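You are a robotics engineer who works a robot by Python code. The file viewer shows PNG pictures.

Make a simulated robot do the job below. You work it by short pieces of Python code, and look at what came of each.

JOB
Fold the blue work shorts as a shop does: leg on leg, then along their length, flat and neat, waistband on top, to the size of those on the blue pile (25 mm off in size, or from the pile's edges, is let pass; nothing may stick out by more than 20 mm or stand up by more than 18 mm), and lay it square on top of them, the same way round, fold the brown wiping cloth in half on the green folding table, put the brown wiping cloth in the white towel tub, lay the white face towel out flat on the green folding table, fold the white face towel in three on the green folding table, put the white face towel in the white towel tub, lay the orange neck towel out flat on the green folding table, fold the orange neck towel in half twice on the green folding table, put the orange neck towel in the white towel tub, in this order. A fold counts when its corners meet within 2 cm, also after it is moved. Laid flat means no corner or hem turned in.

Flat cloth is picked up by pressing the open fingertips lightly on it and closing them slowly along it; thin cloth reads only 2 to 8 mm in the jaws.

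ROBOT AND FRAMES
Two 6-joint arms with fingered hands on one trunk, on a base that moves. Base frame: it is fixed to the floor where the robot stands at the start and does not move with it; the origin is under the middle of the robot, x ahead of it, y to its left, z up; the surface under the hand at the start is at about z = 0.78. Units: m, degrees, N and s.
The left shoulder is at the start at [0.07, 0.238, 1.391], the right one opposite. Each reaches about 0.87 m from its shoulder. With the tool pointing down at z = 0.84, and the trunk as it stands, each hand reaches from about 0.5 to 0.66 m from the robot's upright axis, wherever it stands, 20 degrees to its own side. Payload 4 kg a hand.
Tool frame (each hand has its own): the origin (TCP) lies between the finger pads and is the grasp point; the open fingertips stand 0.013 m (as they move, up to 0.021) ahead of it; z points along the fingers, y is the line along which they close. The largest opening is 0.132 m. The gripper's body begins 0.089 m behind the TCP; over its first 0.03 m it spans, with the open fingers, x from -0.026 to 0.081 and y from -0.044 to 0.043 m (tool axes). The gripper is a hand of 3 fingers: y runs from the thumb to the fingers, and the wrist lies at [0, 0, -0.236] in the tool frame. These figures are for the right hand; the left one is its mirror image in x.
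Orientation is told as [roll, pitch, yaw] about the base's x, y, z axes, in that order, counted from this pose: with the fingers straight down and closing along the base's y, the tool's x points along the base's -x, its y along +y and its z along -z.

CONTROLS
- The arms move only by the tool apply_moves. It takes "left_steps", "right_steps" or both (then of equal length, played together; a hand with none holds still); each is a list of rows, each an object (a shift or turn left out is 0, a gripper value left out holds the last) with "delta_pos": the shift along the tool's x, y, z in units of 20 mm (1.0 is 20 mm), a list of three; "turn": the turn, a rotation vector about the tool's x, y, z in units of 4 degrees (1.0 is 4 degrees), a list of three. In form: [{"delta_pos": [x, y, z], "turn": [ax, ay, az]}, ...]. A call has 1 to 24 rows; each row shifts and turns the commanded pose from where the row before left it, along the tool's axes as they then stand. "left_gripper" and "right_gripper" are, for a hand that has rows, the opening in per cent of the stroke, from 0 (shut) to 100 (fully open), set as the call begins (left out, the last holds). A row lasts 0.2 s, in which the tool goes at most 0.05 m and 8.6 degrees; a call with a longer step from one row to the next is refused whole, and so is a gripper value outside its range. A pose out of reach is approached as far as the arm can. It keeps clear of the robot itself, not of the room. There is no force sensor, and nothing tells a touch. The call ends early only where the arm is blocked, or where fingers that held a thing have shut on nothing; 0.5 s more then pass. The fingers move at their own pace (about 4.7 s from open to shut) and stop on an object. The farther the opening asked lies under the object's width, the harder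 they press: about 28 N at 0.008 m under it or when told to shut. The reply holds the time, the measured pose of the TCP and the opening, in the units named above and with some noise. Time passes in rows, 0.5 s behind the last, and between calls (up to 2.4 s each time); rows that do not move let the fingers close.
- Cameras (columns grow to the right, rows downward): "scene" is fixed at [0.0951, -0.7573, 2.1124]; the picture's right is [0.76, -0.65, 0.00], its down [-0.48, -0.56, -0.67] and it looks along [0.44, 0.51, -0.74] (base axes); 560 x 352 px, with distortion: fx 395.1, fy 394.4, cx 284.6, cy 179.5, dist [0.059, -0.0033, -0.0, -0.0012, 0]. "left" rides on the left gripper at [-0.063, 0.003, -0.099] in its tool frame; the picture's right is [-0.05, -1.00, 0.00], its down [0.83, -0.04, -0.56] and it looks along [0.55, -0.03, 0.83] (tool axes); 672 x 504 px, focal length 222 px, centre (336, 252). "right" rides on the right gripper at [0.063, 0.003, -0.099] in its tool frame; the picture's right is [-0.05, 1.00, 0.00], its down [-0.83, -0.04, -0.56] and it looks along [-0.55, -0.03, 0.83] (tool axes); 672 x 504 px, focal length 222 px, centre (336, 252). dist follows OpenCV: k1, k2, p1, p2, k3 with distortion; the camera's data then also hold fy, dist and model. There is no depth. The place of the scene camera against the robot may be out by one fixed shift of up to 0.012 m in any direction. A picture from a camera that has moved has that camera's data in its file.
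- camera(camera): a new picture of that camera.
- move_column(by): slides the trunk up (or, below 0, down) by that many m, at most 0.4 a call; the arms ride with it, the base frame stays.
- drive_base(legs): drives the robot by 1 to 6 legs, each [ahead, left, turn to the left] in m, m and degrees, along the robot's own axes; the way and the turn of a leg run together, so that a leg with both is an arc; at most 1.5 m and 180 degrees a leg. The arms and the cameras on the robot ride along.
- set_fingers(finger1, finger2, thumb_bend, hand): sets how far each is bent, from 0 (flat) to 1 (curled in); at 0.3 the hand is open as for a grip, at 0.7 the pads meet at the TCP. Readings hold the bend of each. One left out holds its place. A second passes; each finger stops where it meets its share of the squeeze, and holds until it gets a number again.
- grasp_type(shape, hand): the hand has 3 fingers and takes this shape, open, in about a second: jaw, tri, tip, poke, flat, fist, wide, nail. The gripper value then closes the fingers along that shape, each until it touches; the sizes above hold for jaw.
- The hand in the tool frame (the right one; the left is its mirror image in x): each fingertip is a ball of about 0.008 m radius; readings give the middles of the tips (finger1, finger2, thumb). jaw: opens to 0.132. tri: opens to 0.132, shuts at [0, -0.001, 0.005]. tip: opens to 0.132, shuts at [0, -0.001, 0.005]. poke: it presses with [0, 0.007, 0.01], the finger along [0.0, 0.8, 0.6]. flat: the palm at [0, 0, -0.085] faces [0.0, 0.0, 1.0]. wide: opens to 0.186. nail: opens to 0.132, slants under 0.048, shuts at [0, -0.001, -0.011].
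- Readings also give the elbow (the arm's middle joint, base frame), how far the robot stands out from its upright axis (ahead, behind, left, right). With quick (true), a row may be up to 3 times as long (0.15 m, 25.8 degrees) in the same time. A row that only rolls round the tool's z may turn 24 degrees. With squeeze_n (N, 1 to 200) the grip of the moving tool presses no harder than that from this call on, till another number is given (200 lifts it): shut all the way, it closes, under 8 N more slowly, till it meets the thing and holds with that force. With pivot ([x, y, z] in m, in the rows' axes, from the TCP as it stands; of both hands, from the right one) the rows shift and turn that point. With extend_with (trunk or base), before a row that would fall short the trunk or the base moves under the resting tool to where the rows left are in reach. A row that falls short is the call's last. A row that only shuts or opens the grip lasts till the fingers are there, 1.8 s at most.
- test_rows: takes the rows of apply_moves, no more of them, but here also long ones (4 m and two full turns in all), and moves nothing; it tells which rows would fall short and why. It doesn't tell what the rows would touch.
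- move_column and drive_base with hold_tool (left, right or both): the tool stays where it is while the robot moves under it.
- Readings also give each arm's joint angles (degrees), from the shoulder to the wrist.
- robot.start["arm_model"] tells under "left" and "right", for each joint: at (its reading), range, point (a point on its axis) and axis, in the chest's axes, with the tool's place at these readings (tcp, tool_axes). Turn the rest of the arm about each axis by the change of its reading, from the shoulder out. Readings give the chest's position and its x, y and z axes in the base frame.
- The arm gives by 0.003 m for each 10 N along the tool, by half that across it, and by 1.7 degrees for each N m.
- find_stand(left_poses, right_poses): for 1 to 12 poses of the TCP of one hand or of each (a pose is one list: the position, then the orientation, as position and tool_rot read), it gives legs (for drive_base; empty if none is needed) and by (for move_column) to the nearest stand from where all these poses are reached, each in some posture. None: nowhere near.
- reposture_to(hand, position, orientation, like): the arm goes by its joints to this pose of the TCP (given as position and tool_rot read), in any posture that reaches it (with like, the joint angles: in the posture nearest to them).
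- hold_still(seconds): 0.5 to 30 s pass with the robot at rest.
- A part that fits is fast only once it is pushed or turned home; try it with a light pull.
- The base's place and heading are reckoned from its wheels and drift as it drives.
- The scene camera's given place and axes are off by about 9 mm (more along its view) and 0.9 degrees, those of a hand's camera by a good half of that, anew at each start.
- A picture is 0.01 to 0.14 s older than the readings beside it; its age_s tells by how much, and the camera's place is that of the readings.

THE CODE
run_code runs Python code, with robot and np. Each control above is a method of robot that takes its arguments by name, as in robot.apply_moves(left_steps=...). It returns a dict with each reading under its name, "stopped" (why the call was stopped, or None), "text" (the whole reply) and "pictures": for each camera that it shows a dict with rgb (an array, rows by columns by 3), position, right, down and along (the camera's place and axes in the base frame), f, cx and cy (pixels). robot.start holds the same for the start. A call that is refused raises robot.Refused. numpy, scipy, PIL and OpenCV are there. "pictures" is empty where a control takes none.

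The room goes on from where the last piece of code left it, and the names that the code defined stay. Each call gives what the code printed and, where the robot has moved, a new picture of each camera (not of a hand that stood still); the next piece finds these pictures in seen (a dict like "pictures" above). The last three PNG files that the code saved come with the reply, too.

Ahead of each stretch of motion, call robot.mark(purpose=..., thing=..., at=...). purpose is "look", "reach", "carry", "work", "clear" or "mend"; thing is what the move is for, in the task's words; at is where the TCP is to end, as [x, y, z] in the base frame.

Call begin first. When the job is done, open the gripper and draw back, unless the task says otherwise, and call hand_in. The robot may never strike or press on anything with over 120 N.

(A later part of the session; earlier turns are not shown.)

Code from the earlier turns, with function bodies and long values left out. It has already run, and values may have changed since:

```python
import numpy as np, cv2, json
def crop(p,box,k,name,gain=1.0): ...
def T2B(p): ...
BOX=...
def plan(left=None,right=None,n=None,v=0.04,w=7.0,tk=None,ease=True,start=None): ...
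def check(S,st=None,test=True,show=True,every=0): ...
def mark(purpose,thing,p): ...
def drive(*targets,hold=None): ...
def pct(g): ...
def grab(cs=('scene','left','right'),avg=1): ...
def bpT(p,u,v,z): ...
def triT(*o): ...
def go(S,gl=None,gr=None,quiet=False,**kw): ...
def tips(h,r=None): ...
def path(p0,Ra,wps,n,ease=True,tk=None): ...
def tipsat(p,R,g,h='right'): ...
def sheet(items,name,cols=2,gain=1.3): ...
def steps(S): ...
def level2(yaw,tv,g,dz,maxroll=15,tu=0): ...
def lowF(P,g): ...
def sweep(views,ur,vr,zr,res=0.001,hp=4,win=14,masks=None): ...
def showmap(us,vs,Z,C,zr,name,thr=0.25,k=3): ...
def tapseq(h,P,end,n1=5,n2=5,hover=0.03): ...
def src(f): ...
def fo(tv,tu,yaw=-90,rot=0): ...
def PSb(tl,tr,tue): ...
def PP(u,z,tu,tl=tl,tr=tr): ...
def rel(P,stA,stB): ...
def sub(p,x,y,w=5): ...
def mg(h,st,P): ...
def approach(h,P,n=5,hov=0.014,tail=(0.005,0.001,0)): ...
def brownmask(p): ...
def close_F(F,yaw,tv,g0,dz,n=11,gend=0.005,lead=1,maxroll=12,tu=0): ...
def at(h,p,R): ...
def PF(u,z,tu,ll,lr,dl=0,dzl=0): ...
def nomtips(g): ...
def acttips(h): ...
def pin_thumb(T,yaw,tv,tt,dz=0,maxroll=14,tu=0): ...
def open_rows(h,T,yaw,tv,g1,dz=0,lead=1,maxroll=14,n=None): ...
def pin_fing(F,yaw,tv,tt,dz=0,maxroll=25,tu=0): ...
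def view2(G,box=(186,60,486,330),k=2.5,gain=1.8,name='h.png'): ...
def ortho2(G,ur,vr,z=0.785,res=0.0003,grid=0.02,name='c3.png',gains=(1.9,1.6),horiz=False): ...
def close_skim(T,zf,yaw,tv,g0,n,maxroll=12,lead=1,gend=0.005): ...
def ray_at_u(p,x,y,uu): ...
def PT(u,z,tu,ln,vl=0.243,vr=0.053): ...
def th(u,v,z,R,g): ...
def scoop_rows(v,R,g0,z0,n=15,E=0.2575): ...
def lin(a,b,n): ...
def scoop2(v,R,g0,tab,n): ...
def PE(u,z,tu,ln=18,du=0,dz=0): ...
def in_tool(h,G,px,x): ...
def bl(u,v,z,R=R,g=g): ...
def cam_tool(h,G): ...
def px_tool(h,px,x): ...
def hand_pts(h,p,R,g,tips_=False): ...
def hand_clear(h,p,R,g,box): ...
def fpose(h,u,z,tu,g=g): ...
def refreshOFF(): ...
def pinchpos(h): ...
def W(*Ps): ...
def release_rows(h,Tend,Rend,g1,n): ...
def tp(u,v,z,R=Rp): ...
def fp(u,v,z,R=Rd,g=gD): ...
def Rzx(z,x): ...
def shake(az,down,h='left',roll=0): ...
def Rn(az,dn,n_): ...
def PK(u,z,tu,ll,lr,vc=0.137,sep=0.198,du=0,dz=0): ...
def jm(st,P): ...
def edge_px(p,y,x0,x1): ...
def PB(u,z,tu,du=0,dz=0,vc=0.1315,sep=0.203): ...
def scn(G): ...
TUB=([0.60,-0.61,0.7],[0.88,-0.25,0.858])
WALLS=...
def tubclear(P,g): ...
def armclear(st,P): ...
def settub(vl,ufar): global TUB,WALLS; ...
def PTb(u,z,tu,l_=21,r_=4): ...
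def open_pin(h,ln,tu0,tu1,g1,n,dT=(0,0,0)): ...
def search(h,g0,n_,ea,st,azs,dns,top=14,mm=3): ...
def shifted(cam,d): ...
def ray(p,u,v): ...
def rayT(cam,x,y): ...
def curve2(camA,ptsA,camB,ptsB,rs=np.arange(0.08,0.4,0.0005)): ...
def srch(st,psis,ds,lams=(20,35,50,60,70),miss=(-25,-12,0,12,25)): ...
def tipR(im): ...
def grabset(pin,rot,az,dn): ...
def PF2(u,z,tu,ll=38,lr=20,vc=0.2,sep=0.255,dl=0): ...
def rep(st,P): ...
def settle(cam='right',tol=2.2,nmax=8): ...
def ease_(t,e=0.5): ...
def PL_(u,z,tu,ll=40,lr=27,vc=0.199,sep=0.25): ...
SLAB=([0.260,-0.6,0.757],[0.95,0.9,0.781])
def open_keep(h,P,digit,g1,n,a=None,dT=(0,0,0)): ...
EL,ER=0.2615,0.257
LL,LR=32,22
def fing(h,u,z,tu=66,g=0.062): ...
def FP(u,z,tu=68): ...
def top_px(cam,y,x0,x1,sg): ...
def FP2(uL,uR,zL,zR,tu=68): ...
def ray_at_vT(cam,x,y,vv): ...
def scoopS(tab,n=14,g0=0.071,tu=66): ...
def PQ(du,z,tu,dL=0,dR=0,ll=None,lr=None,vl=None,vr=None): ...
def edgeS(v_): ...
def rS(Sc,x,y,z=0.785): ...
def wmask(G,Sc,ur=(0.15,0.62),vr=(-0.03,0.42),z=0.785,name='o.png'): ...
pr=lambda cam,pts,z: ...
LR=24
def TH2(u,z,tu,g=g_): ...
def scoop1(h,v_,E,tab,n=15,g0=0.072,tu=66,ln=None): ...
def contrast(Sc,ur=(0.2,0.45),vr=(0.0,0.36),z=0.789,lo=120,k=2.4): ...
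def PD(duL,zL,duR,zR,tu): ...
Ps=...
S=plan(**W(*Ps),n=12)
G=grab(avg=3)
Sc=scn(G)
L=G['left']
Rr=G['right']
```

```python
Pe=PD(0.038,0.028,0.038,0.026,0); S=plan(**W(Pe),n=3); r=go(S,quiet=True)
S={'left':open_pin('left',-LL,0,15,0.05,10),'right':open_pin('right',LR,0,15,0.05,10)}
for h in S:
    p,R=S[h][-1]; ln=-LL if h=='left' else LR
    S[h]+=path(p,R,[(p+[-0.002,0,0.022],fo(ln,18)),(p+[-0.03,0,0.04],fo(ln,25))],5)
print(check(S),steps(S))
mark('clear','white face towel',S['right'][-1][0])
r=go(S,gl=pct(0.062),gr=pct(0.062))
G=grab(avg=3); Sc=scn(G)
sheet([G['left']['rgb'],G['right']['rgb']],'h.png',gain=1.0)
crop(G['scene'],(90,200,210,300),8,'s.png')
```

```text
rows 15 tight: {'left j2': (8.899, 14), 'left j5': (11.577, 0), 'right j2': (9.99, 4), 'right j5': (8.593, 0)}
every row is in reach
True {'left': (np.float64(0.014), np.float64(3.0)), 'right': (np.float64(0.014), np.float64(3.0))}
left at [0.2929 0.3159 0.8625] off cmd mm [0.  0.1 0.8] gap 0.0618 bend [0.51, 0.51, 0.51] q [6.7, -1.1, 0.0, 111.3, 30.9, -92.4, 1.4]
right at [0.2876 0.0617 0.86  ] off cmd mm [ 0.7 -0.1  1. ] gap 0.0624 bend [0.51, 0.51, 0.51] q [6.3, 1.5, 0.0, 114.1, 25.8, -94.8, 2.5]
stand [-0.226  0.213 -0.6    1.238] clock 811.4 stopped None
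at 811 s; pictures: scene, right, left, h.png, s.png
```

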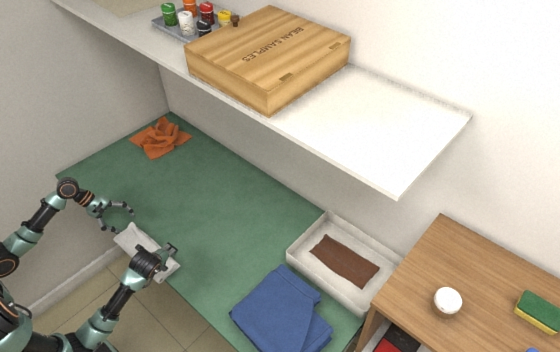

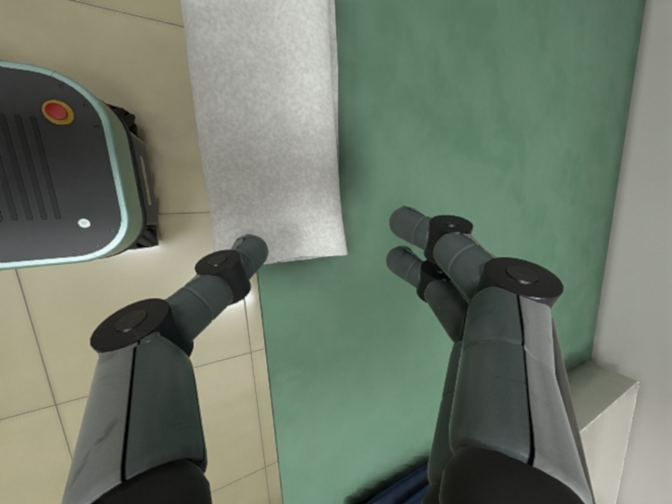

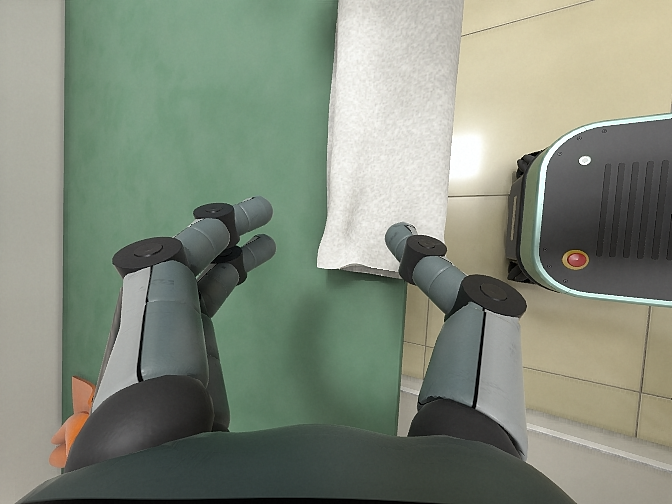

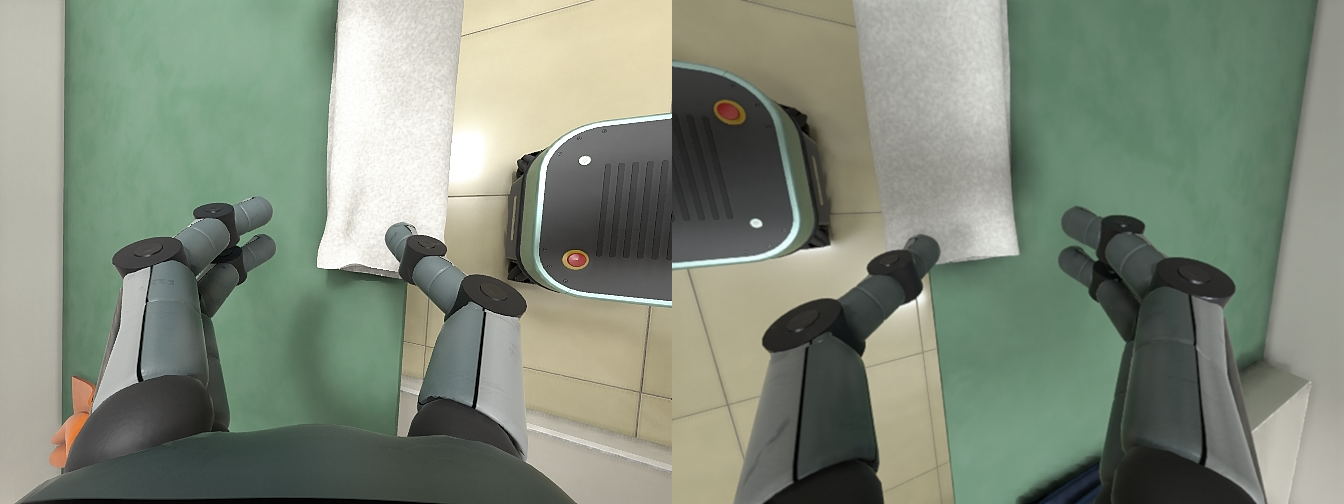

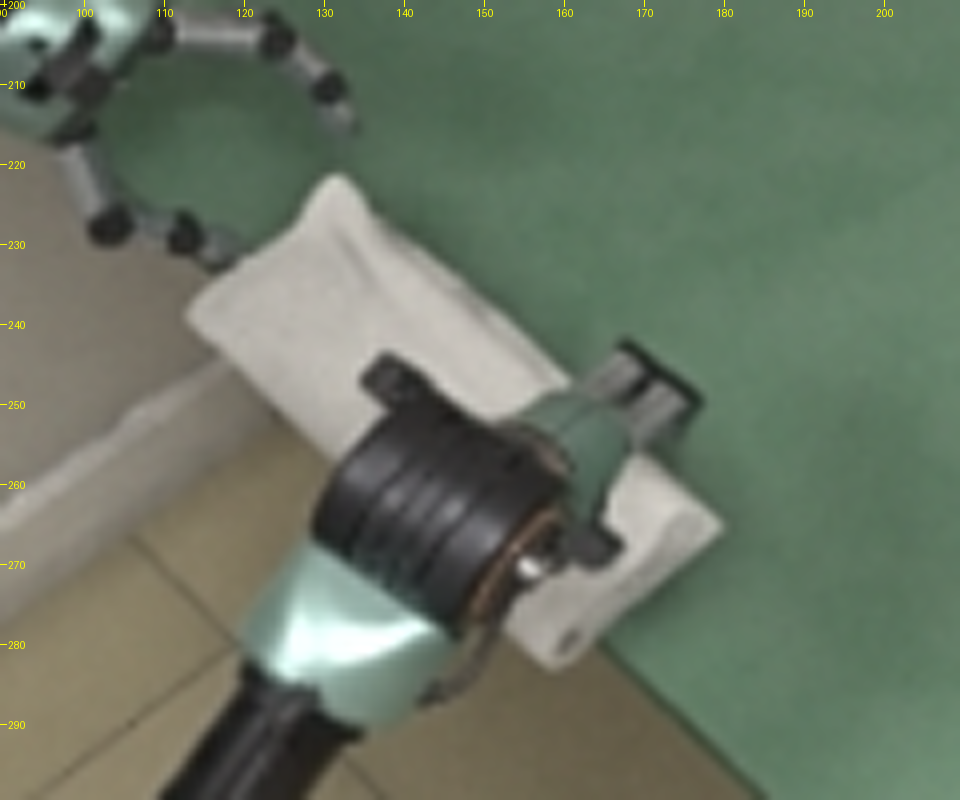

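```python
G20=G; L=G['left']; Rr=G['right']
crop(L,(300,190,460,300),6.5,'l.png',gain=0.95); crop(Rr,(195,170,365,285),6,'r.png',gain=1.15)
Sc_=dict(Sc); Sc_['position']=Sc['position']+T2B(np.array([0.004,0.005,0]))
print('top left corner',triT((L,317.5,267.5),(Sc_,131.5,221)),bpT(L,317.5,267.5,0.795).round(4),bpT(L,317.5,267.5,0.805).round(4))
print('base left corner before',bpT(Sc_,133.3,224.8,0.785).round(4))
print('right corner',bpT(Rr,347,255,0.785).round(4),bpT(Rr,347,255,0.795).round(4),triT((Rr,347,255),(Sc_,180,265)),'before',bpT(Sc_,178.2,266.8,0.785).round(4))
Gs=grab(('scene',),avg=10); crop(Gs['scene'],(145,250,190,290),22,'s.png',gain=1.1)
```

```text
top left corner (array([0.3286, 0.3388, 0.8082]), array([0.0002, 0.0002])) [0.3358 0.3405 0.795 ] [0.3305 0.3393 0.805 ]
base left corner before [0.3276 0.3362 0.785 ]
right corner [0.332  0.0435 0.785 ] [0.3272 0.0456 0.795 ] (array([0.3311, 0.0431, 0.7841]), array([0.0012, 0.0012])) before [0.3203 0.0411 0.785 ]
at 811 s; pictures: l.png, r.png, s.png
```

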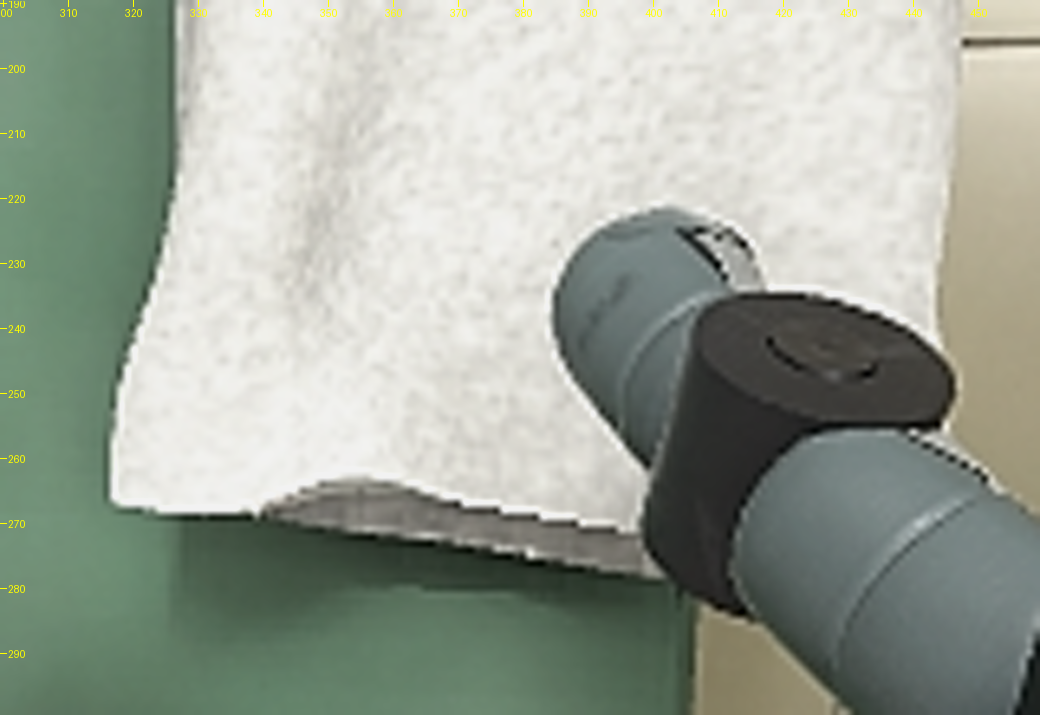

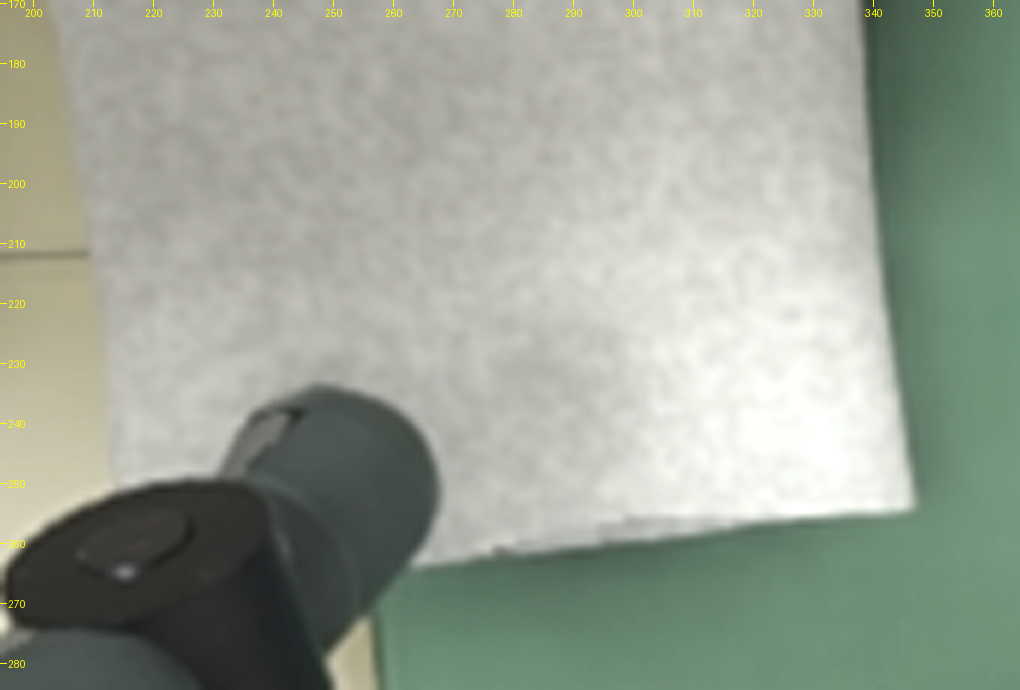

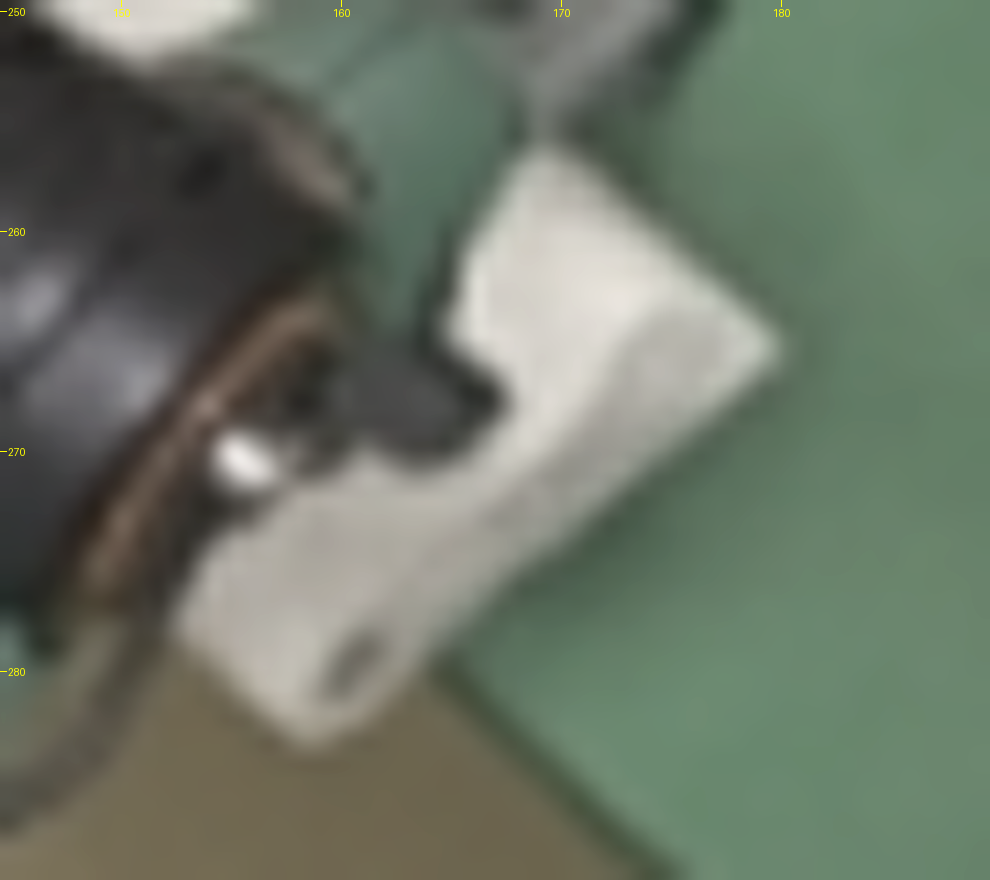

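```python
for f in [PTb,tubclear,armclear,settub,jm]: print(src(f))
print(TUB,WALLS,BOX)
def PT2(u,z,tu,l,r,vc=-0.41,sep=0.19): 
    return {'left':(np.array([u,vc+sep/2,z])-fo(-l,tu)@[0,0,0.005],fo(-l,tu)),'right':(np.array([u,vc-sep/2,z])-fo(r,tu)@[0,0,0.005],fo(r,tu))}
for stt in[np.array([-0.04,-0.36,0,1.15]),np.array([-0.04,-0.38,0,1.238]),np.array([-0.02,-0.39,0,1.238])]:
    print(stt)
    for l,r_ in[(21,4),(24,10),(20,12)]:
        for u,z,tu in[(0.80,0.90,40),(0.785,0.815,52)]:
            P=PT2(u,z,tu,l,r_); print('  ',l,r_,u,z,tu,rep(stt,P),tubclear(P,0.03),armclear(stt,P))
```

```text
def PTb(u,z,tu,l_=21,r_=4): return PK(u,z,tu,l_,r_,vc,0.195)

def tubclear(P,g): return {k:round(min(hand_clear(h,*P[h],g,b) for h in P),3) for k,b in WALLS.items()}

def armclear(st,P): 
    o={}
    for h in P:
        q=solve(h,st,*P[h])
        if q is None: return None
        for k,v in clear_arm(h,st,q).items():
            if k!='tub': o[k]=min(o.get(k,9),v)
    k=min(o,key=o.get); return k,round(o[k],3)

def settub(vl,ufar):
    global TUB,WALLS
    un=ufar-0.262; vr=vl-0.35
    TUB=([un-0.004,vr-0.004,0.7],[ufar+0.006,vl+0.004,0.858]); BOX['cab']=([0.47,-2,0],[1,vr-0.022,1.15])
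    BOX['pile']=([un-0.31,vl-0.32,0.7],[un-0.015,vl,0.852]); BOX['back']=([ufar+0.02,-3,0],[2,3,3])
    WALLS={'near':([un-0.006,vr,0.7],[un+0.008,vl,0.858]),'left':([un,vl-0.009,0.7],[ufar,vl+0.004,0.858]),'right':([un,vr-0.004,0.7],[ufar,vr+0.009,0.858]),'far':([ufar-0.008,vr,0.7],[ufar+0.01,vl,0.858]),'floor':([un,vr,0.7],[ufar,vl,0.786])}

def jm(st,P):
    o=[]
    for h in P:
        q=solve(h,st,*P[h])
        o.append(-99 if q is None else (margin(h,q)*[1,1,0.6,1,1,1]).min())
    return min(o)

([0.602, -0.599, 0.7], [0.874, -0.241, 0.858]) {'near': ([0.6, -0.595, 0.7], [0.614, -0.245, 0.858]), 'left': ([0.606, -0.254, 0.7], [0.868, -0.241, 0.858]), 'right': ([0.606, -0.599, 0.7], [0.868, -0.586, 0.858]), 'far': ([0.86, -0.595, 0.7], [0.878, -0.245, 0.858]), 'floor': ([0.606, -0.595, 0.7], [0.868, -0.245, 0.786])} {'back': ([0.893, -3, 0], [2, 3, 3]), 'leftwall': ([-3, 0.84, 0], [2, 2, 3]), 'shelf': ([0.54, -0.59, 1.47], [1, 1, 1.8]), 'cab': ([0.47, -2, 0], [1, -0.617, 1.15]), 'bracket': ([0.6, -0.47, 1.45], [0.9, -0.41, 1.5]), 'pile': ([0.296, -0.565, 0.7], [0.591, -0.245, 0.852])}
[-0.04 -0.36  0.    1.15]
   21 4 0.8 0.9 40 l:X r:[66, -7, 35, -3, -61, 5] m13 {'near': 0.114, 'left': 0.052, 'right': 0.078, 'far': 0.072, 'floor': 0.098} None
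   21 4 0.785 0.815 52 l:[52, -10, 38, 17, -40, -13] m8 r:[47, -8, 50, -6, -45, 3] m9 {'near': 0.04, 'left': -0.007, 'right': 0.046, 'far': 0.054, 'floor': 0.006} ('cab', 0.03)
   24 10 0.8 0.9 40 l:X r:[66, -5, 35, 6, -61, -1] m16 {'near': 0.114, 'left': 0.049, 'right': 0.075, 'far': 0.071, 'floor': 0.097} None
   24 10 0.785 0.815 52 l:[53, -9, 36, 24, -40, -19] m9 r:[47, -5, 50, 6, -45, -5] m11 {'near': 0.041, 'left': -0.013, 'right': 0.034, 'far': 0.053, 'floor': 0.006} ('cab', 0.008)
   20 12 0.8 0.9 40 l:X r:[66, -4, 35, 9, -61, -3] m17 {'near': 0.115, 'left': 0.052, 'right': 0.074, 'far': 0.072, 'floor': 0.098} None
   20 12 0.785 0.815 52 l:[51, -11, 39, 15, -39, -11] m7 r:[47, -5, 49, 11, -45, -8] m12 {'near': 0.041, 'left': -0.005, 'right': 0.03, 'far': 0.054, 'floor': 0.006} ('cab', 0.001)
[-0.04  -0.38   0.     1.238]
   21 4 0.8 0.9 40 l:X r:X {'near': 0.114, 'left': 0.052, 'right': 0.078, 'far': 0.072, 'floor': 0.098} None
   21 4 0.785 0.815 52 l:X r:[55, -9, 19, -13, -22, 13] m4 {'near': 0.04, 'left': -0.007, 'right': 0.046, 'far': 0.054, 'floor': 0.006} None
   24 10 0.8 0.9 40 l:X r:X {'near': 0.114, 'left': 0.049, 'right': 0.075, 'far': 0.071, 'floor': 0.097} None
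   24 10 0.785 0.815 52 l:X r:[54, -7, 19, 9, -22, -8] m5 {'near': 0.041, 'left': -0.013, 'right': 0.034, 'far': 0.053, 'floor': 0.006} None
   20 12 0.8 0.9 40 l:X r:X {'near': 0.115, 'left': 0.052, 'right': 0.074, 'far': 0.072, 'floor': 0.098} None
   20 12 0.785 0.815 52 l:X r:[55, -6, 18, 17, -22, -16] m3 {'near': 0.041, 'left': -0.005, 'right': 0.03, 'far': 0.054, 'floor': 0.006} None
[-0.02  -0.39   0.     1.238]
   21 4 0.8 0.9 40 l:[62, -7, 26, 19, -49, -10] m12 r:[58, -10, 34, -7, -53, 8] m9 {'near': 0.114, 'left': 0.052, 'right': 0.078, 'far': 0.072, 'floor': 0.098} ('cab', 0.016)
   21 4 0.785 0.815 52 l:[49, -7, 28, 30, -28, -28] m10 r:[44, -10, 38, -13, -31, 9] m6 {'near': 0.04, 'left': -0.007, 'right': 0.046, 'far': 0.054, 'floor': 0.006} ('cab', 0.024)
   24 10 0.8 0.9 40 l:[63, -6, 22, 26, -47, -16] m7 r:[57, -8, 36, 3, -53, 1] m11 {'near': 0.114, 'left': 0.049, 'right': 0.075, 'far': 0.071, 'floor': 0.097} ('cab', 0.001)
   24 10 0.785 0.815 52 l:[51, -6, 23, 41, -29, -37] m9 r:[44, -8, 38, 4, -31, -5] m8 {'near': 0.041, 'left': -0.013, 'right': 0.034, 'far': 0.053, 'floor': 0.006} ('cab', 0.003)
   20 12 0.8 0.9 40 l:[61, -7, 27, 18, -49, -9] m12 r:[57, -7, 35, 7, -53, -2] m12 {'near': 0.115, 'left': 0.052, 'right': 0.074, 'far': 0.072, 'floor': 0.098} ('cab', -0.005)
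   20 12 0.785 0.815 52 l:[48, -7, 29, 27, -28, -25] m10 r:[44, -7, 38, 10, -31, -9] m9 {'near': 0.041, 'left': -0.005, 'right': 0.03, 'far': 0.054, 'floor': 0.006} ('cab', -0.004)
at 811 s; pictures: none, as the robot has not moved
```

```python
LL,LR=31,19; g_=0.088; vL,vR=0.318,0.11
def TH2(u,z,tu,g=None): g=g_ if g is None else g; return {'left':th(u+EL-0.2575,vL,z,fo(-LL,tu),g),'right':th(u+ER-0.2575,vR,z,fo(LR,tu),g)}
Ps=[TH2(0.205,0.825,38),TH2(0.18,0.78,56),TH2(0.19,0.742,66)]
S=plan(**W(*Ps),v=0.022); print(check(S))
mark('reach','white face towel',TH2(0.25,0.79,66,0.0)['right'][0])
r=go(S,gl=pct(g_),gr=pct(g_))
G=grab(avg=3); Sc=scn(G)
sheet([G['left']['rgb'],G['right']['rgb']],'h.png',gain=1.0)
crop(G['scene'],(100,205,200,295),10,'s.png',gain=1.1)
```

```text
rows 10 tight: {'left j2': (7.286, 5), 'right j2': (-15.833, 4), 'right chest': (-0.022, 5), 'left chest': (0.043, 5)}
right hand would fall short: row 3, 4, 5, 6, 7, 8, 9, 10 (row 3: the arm would meet the robot's body; short by 0.012 m and 2.0 degrees; the last pose is in reach with the trunk moved by 0.15 m; with extend_with the robot looks for a place from which the rows are in reach)
False
!! None ["right hand out of reach, approached as far as the arm can: row 3 (row 3: the arm would meet the robot's body; short by 0.012 m and 2.0 degrees)", "left joints allow a turn about the tool's z of: [160.0, -170.0]", "right joints allow a turn about the tool's z of: [170.0, -160.0]"]
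left at [0.2594 0.3195 0.8619] off cmd mm [47.2 -0.6 70.5] gap 0.0864 bend [0.44, 0.44, 0.44] q [-5.2, -1.5, 0.0, 121.5, 29.9, -83.1, -4.8]
right at [0.2674 0.0907 0.8607] off cmd mm [ 60.  -18.   69.2] gap 0.0845 bend [0.44, 0.44, 0.45] q [-1.3, -9.7, 0.0, 121.0, 13.9, -90.9, -5.4]
stand [-0.226  0.213 -0.7    1.238] clock 812.4 stopped None
at 812 s; pictures: scene, right, left, h.png, s.png
```

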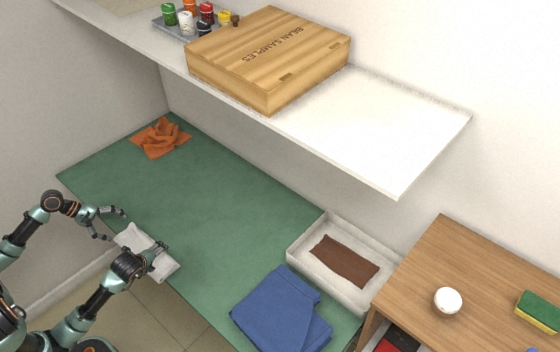

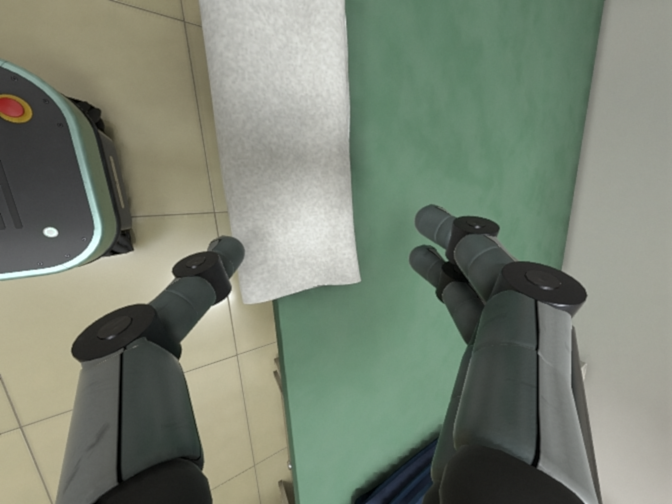

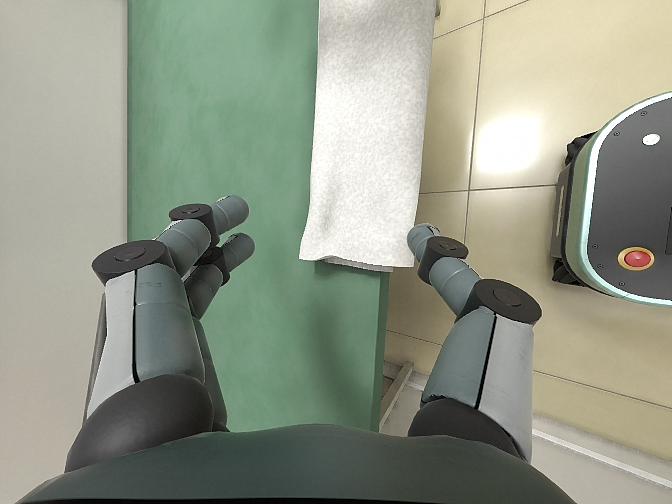

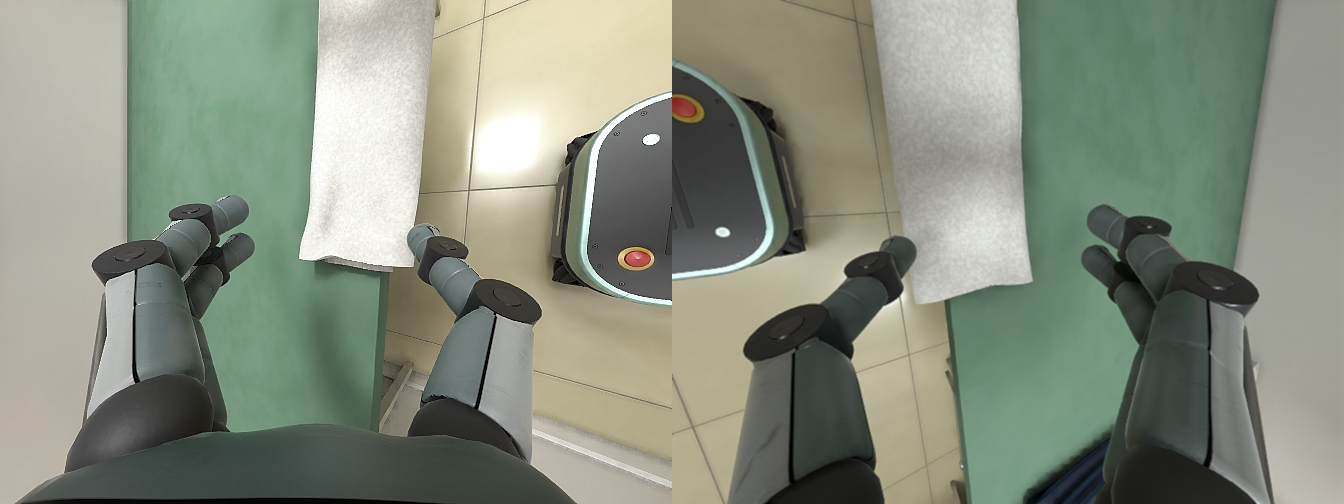

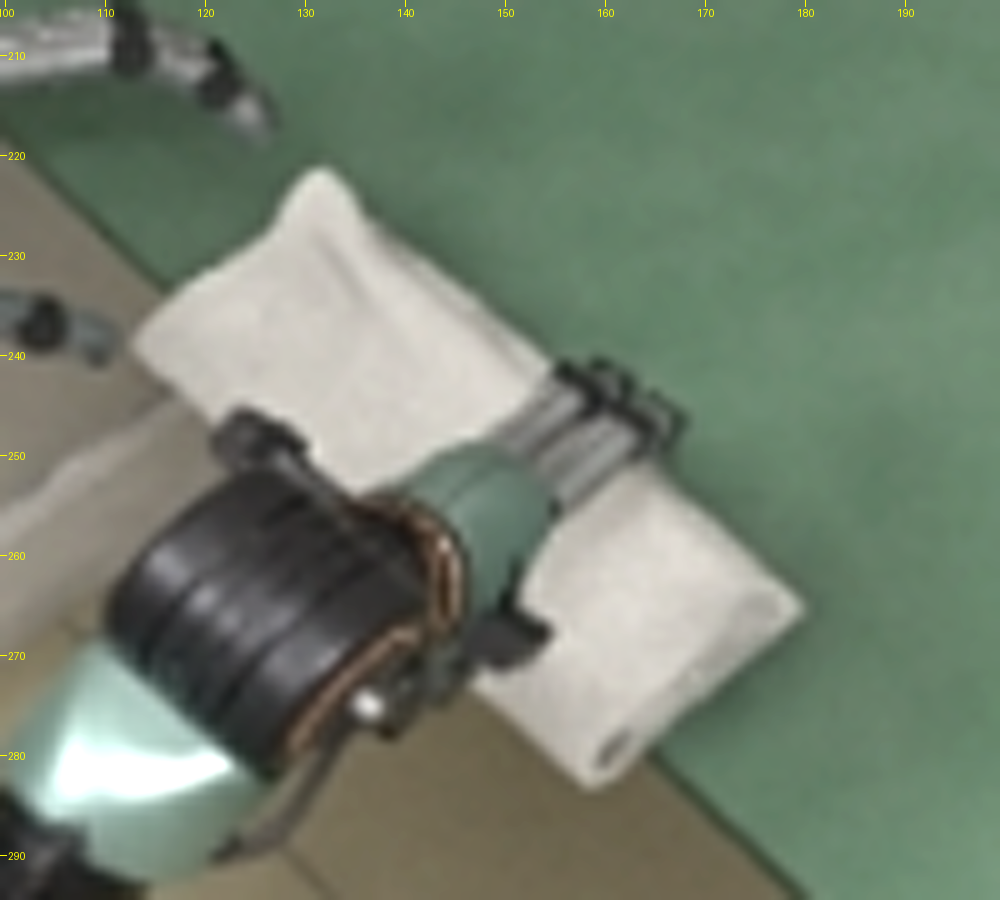

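```python
G21=G; L=G['left']; Rr=G['right']
crop(L,(290,215,430,290),8,'l.png',gain=0.95); crop(Rr,(230,240,375,320),7.5,'r.png',gain=1.15)
for z in(0.785,0.79,0.795): print(z,'inner corner',bpT(L,392.5,271,z).round(4),'crease end',bpT(L,413,266,z).round(4),'| right crease',bpT(Rr,244,303,z).round(4))
print('top left',triT((L,299.5,259.5),(G20['left'],317,267.5)))
print('right far',triT((Rr,361,283),(G20['right'],347,255)))
```

```text
0.785 inner corner [0.2498 0.3435 0.785 ] crease end [0.234  0.3379 0.785 ] | right crease [0.2282 0.0452 0.785 ]
0.79 inner corner [0.2482 0.3428 0.79  ] crease end [0.2328 0.3374 0.79  ] | right crease [0.2279 0.0472 0.79  ]
0.795 inner corner [0.2465 0.3422 0.795 ] crease end [0.2316 0.3369 0.795 ] | right crease [0.2275 0.0491 0.795 ]
top left (array([0.3297, 0.3393, 0.8075]), array([0.0003, 0.0003]))
right far (array([0.3183, 0.049 , 0.8127]), array([0.0005, 0.0005]))
at 812 s; pictures: l.png, r.png
```

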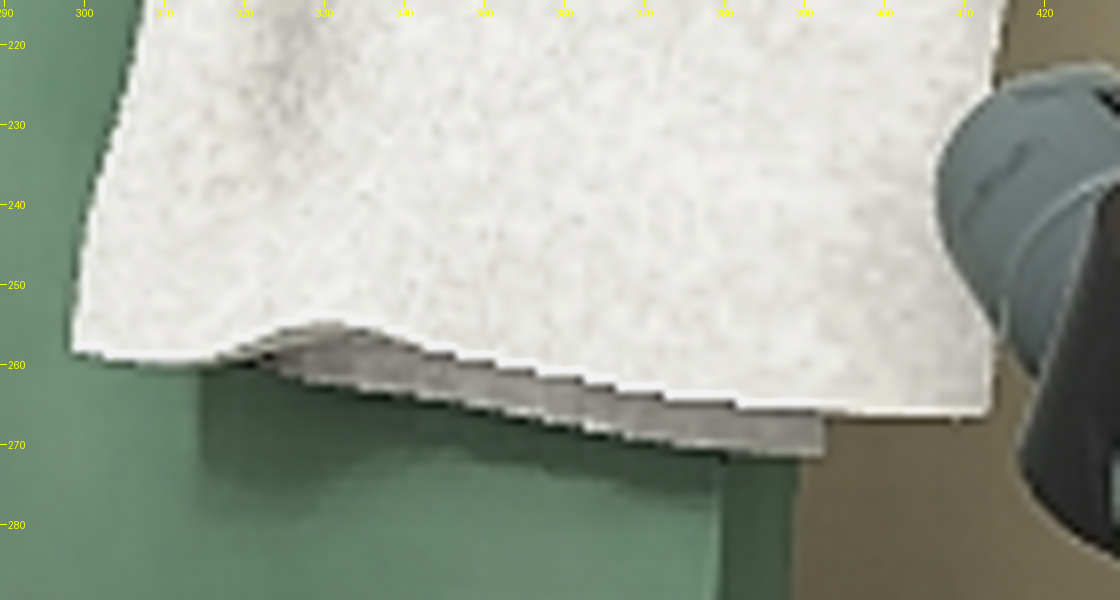

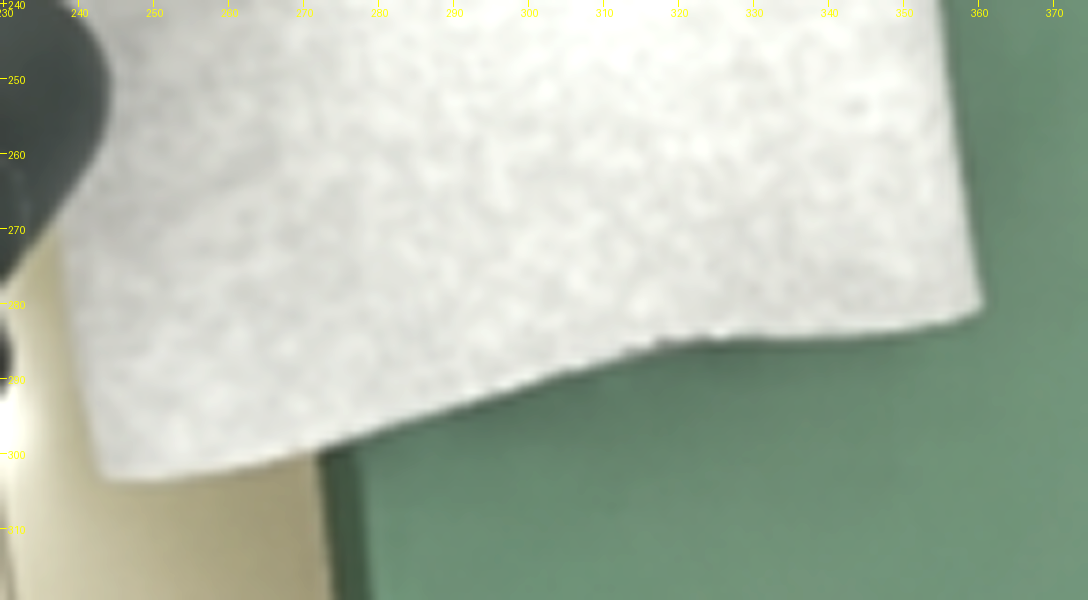

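```python
def safe(S,**k):
    ok=check(S,**k); st_=steps(S)
    assert ok and all(v[0]<0.05 and v[1]<8.6 for v in st_.values()), ('not ok',st_)
mark('reach','white face towel',TH2(0.25,0.79,66,0.0)['right'][0])
r=drive([-0.375,0.213,-0.6],hold='both')
G=grab(avg=2); L=G['left']; Rr=G['right']
print('edge',[bpT(L,edge_px(L,y,375,400),y,0.757).round(4).tolist() for y in(300,340,380)],[bpT(Rr,edge_px(Rr,y,262,295),y,0.757).round(4).tolist() for y in(330,400)])
L0=G21['left'];R0_=G21['right']
print('before',[bpT(L0,edge_px(L0,y,375,400),y,0.757).round(4).tolist() for y in(300,340,380)],[bpT(R0_,edge_px(R0_,y,262,295),y,0.757).round(4).tolist() for y in(330,400)])
crop(L,(290,215,430,290),6,'l.png',gain=0.95); crop(Rr,(230,240,375,320),6,'r.png',gain=1.15)
```

```text
legs [[-0.149, -0.001, 0.1]] took 3.4
left at [0.2645 0.3211 0.8612] off cmd mm [0. 0. 0.] gap 0.0864 bend [0.44, 0.43, 0.44] q [20.1, -0.8, 0.0, 90.3, 30.9, -77.7, -7.3]
right at [0.2743 0.0928 0.8606] off cmd mm [0. 0. 0.] gap 0.0845 bend [0.44, 0.44, 0.45] q [23.7, -5.4, 0.0, 88.7, 16.5, -82.2, -3.1]
stand [-0.368  0.213 -0.3    1.238] clock 815.8 stopped None
edge [[0.2659, 0.3764, 0.757], [0.2664, 0.4152, 0.757], [0.2671, 0.455, 0.757]] [[0.2577, 0.0017, 0.757], [0.2565, -0.0785, 0.757]]
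before [[0.2623, 0.3752, 0.757], [0.263, 0.4143, 0.757], [0.2635, 0.4542, 0.757]] [[0.2542, -0.0006, 0.757], [0.2532, -0.0808, 0.757]]
at 816 s; pictures: scene, right, left, l.png, r.png
```

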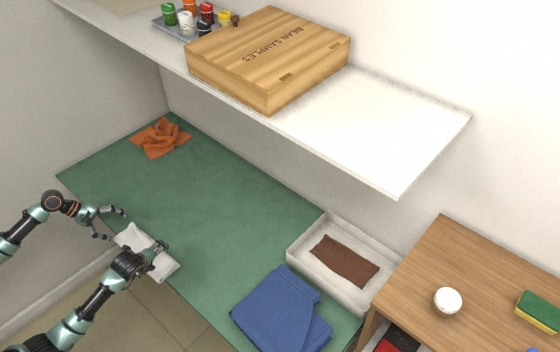

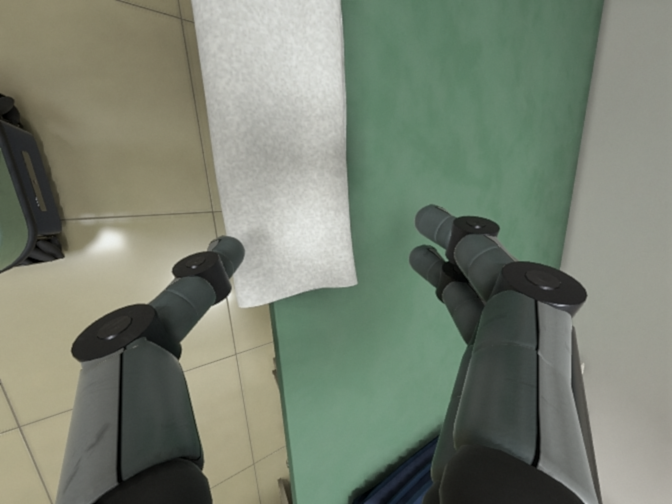

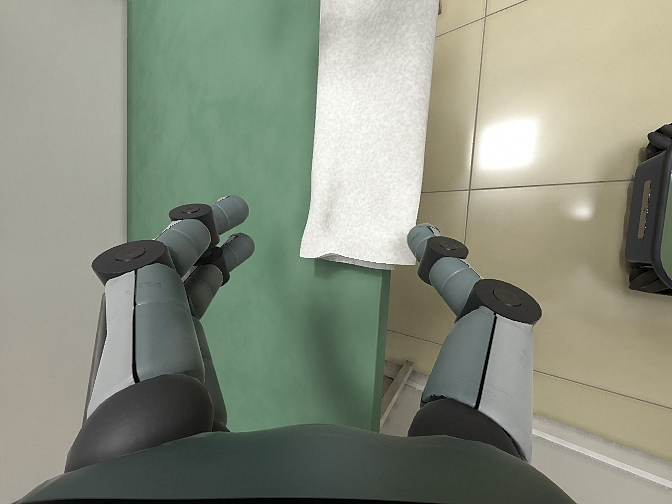

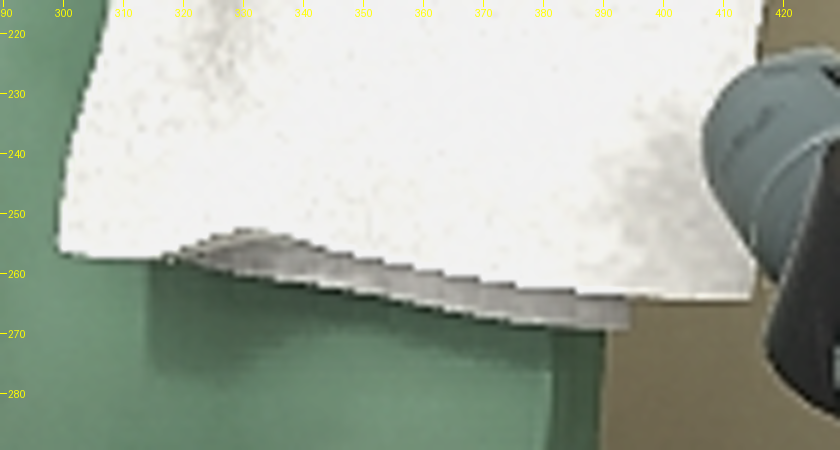

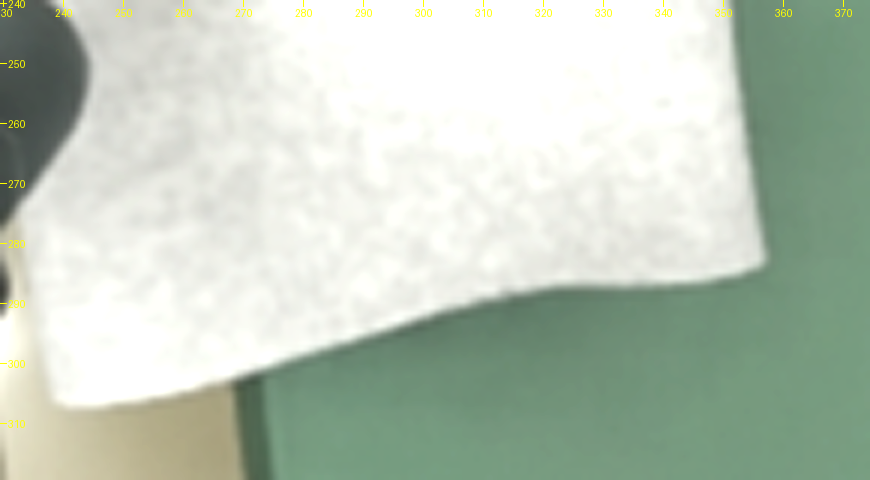

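```python
EL,ER=0.2655,0.2595; LL,LR=28,16; vL,vR=0.319,0.071
Ps=[TH2(0.185,0.79,48),TH2(0.185,0.755,62),TH2(0.215,0.733,67),FP2(0.295,0.295,0.826,0.828),FP2(0.31,0.31,0.815,0.818),FP2(0.31,0.31,0.7945,0.7945)]
S=plan(**W(*Ps),v=0.02); S={h:S[h]+[S[h][-1]]*2 for h in S}
print([round(min(hand_clear(h,*P,g_,SLAB) for P in S[h]),4) for h in S]); safe(S)
for i in range(0,len(S['right']),2): print(tipsat(*S['right'][i],g_)[:,[0,2]].round(3).tolist())
```

```text
[0.0126, 0.0131]
rows 20 tight: {'left j2': (6.663, 6), 'right j2': (2.698, 7), 'left table': (0.048, 19)}
every row is in reach
[[0.313, 0.886], [0.318, 0.879], [0.227, 0.829]]
[[0.296, 0.884], [0.301, 0.877], [0.214, 0.821]]
[[0.276, 0.879], [0.281, 0.873], [0.199, 0.809]]
[[0.257, 0.87], [0.262, 0.866], [0.188, 0.792]]
[[0.24, 0.857], [0.246, 0.853], [0.185, 0.769]]
[[0.239, 0.838], [0.245, 0.835], [0.196, 0.743]]
[[0.27, 0.83], [0.276, 0.827], [0.232, 0.733]]
[[0.304, 0.826], [0.31, 0.824], [0.268, 0.729]]
[[0.309, 0.806], [0.315, 0.803], [0.272, 0.709]]
[[0.309, 0.797], [0.315, 0.794], [0.272, 0.7]]
at 816 s; pictures: scene
```

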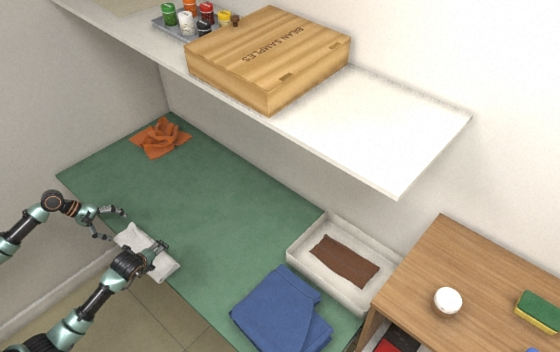

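```python
mark('work','white face towel',S['right'][-1][0])
r=go(S,gl=pct(g_),gr=pct(g_)); print(tips('left'),tips('right'))
S=plan(**W(FP2(0.31,0.31,0.812,0.812),FP2(0.298,0.298,0.826,0.828)),n=5); safe(S,show=False)
r=go(S,quiet=True)
G=grab(avg=3); Sc=scn(G)
sheet([G['left']['rgb'],G['right']['rgb']],'h.png',gain=1.0)
crop(G['scene'],(100,205,200,295),10,'s.png',gain=1.1)
```

```text
left at [0.2953 0.3211 0.7514] off cmd mm [0.7 0.2 0.9] gap 0.089 bend [0.43, 0.42, 0.43] q [12.2, -1.9, 0.0, 64.7, 71.6, -28.3, -71.3]
right at [0.2882 0.0696 0.7507] off cmd mm [-0.  -0.3  0.9] gap 0.0883 bend [0.43, 0.42, 0.43] q [7.4, -3.9, 0.0, 71.6, 51.8, -18.6, -53.7]
stand [-0.369  0.213 -0.3    1.238] clock 820.2 stopped None
[[0.3134 0.3074 0.8009]
 [0.3254 0.3296 0.7984]
 [0.2792 0.3194 0.701 ]] [[0.3092 0.0825 0.7985]
 [0.316  0.0597 0.7973]
 [0.2724 0.0712 0.7006]]
at 822 s; pictures: scene, right, left, h.png, s.png
```

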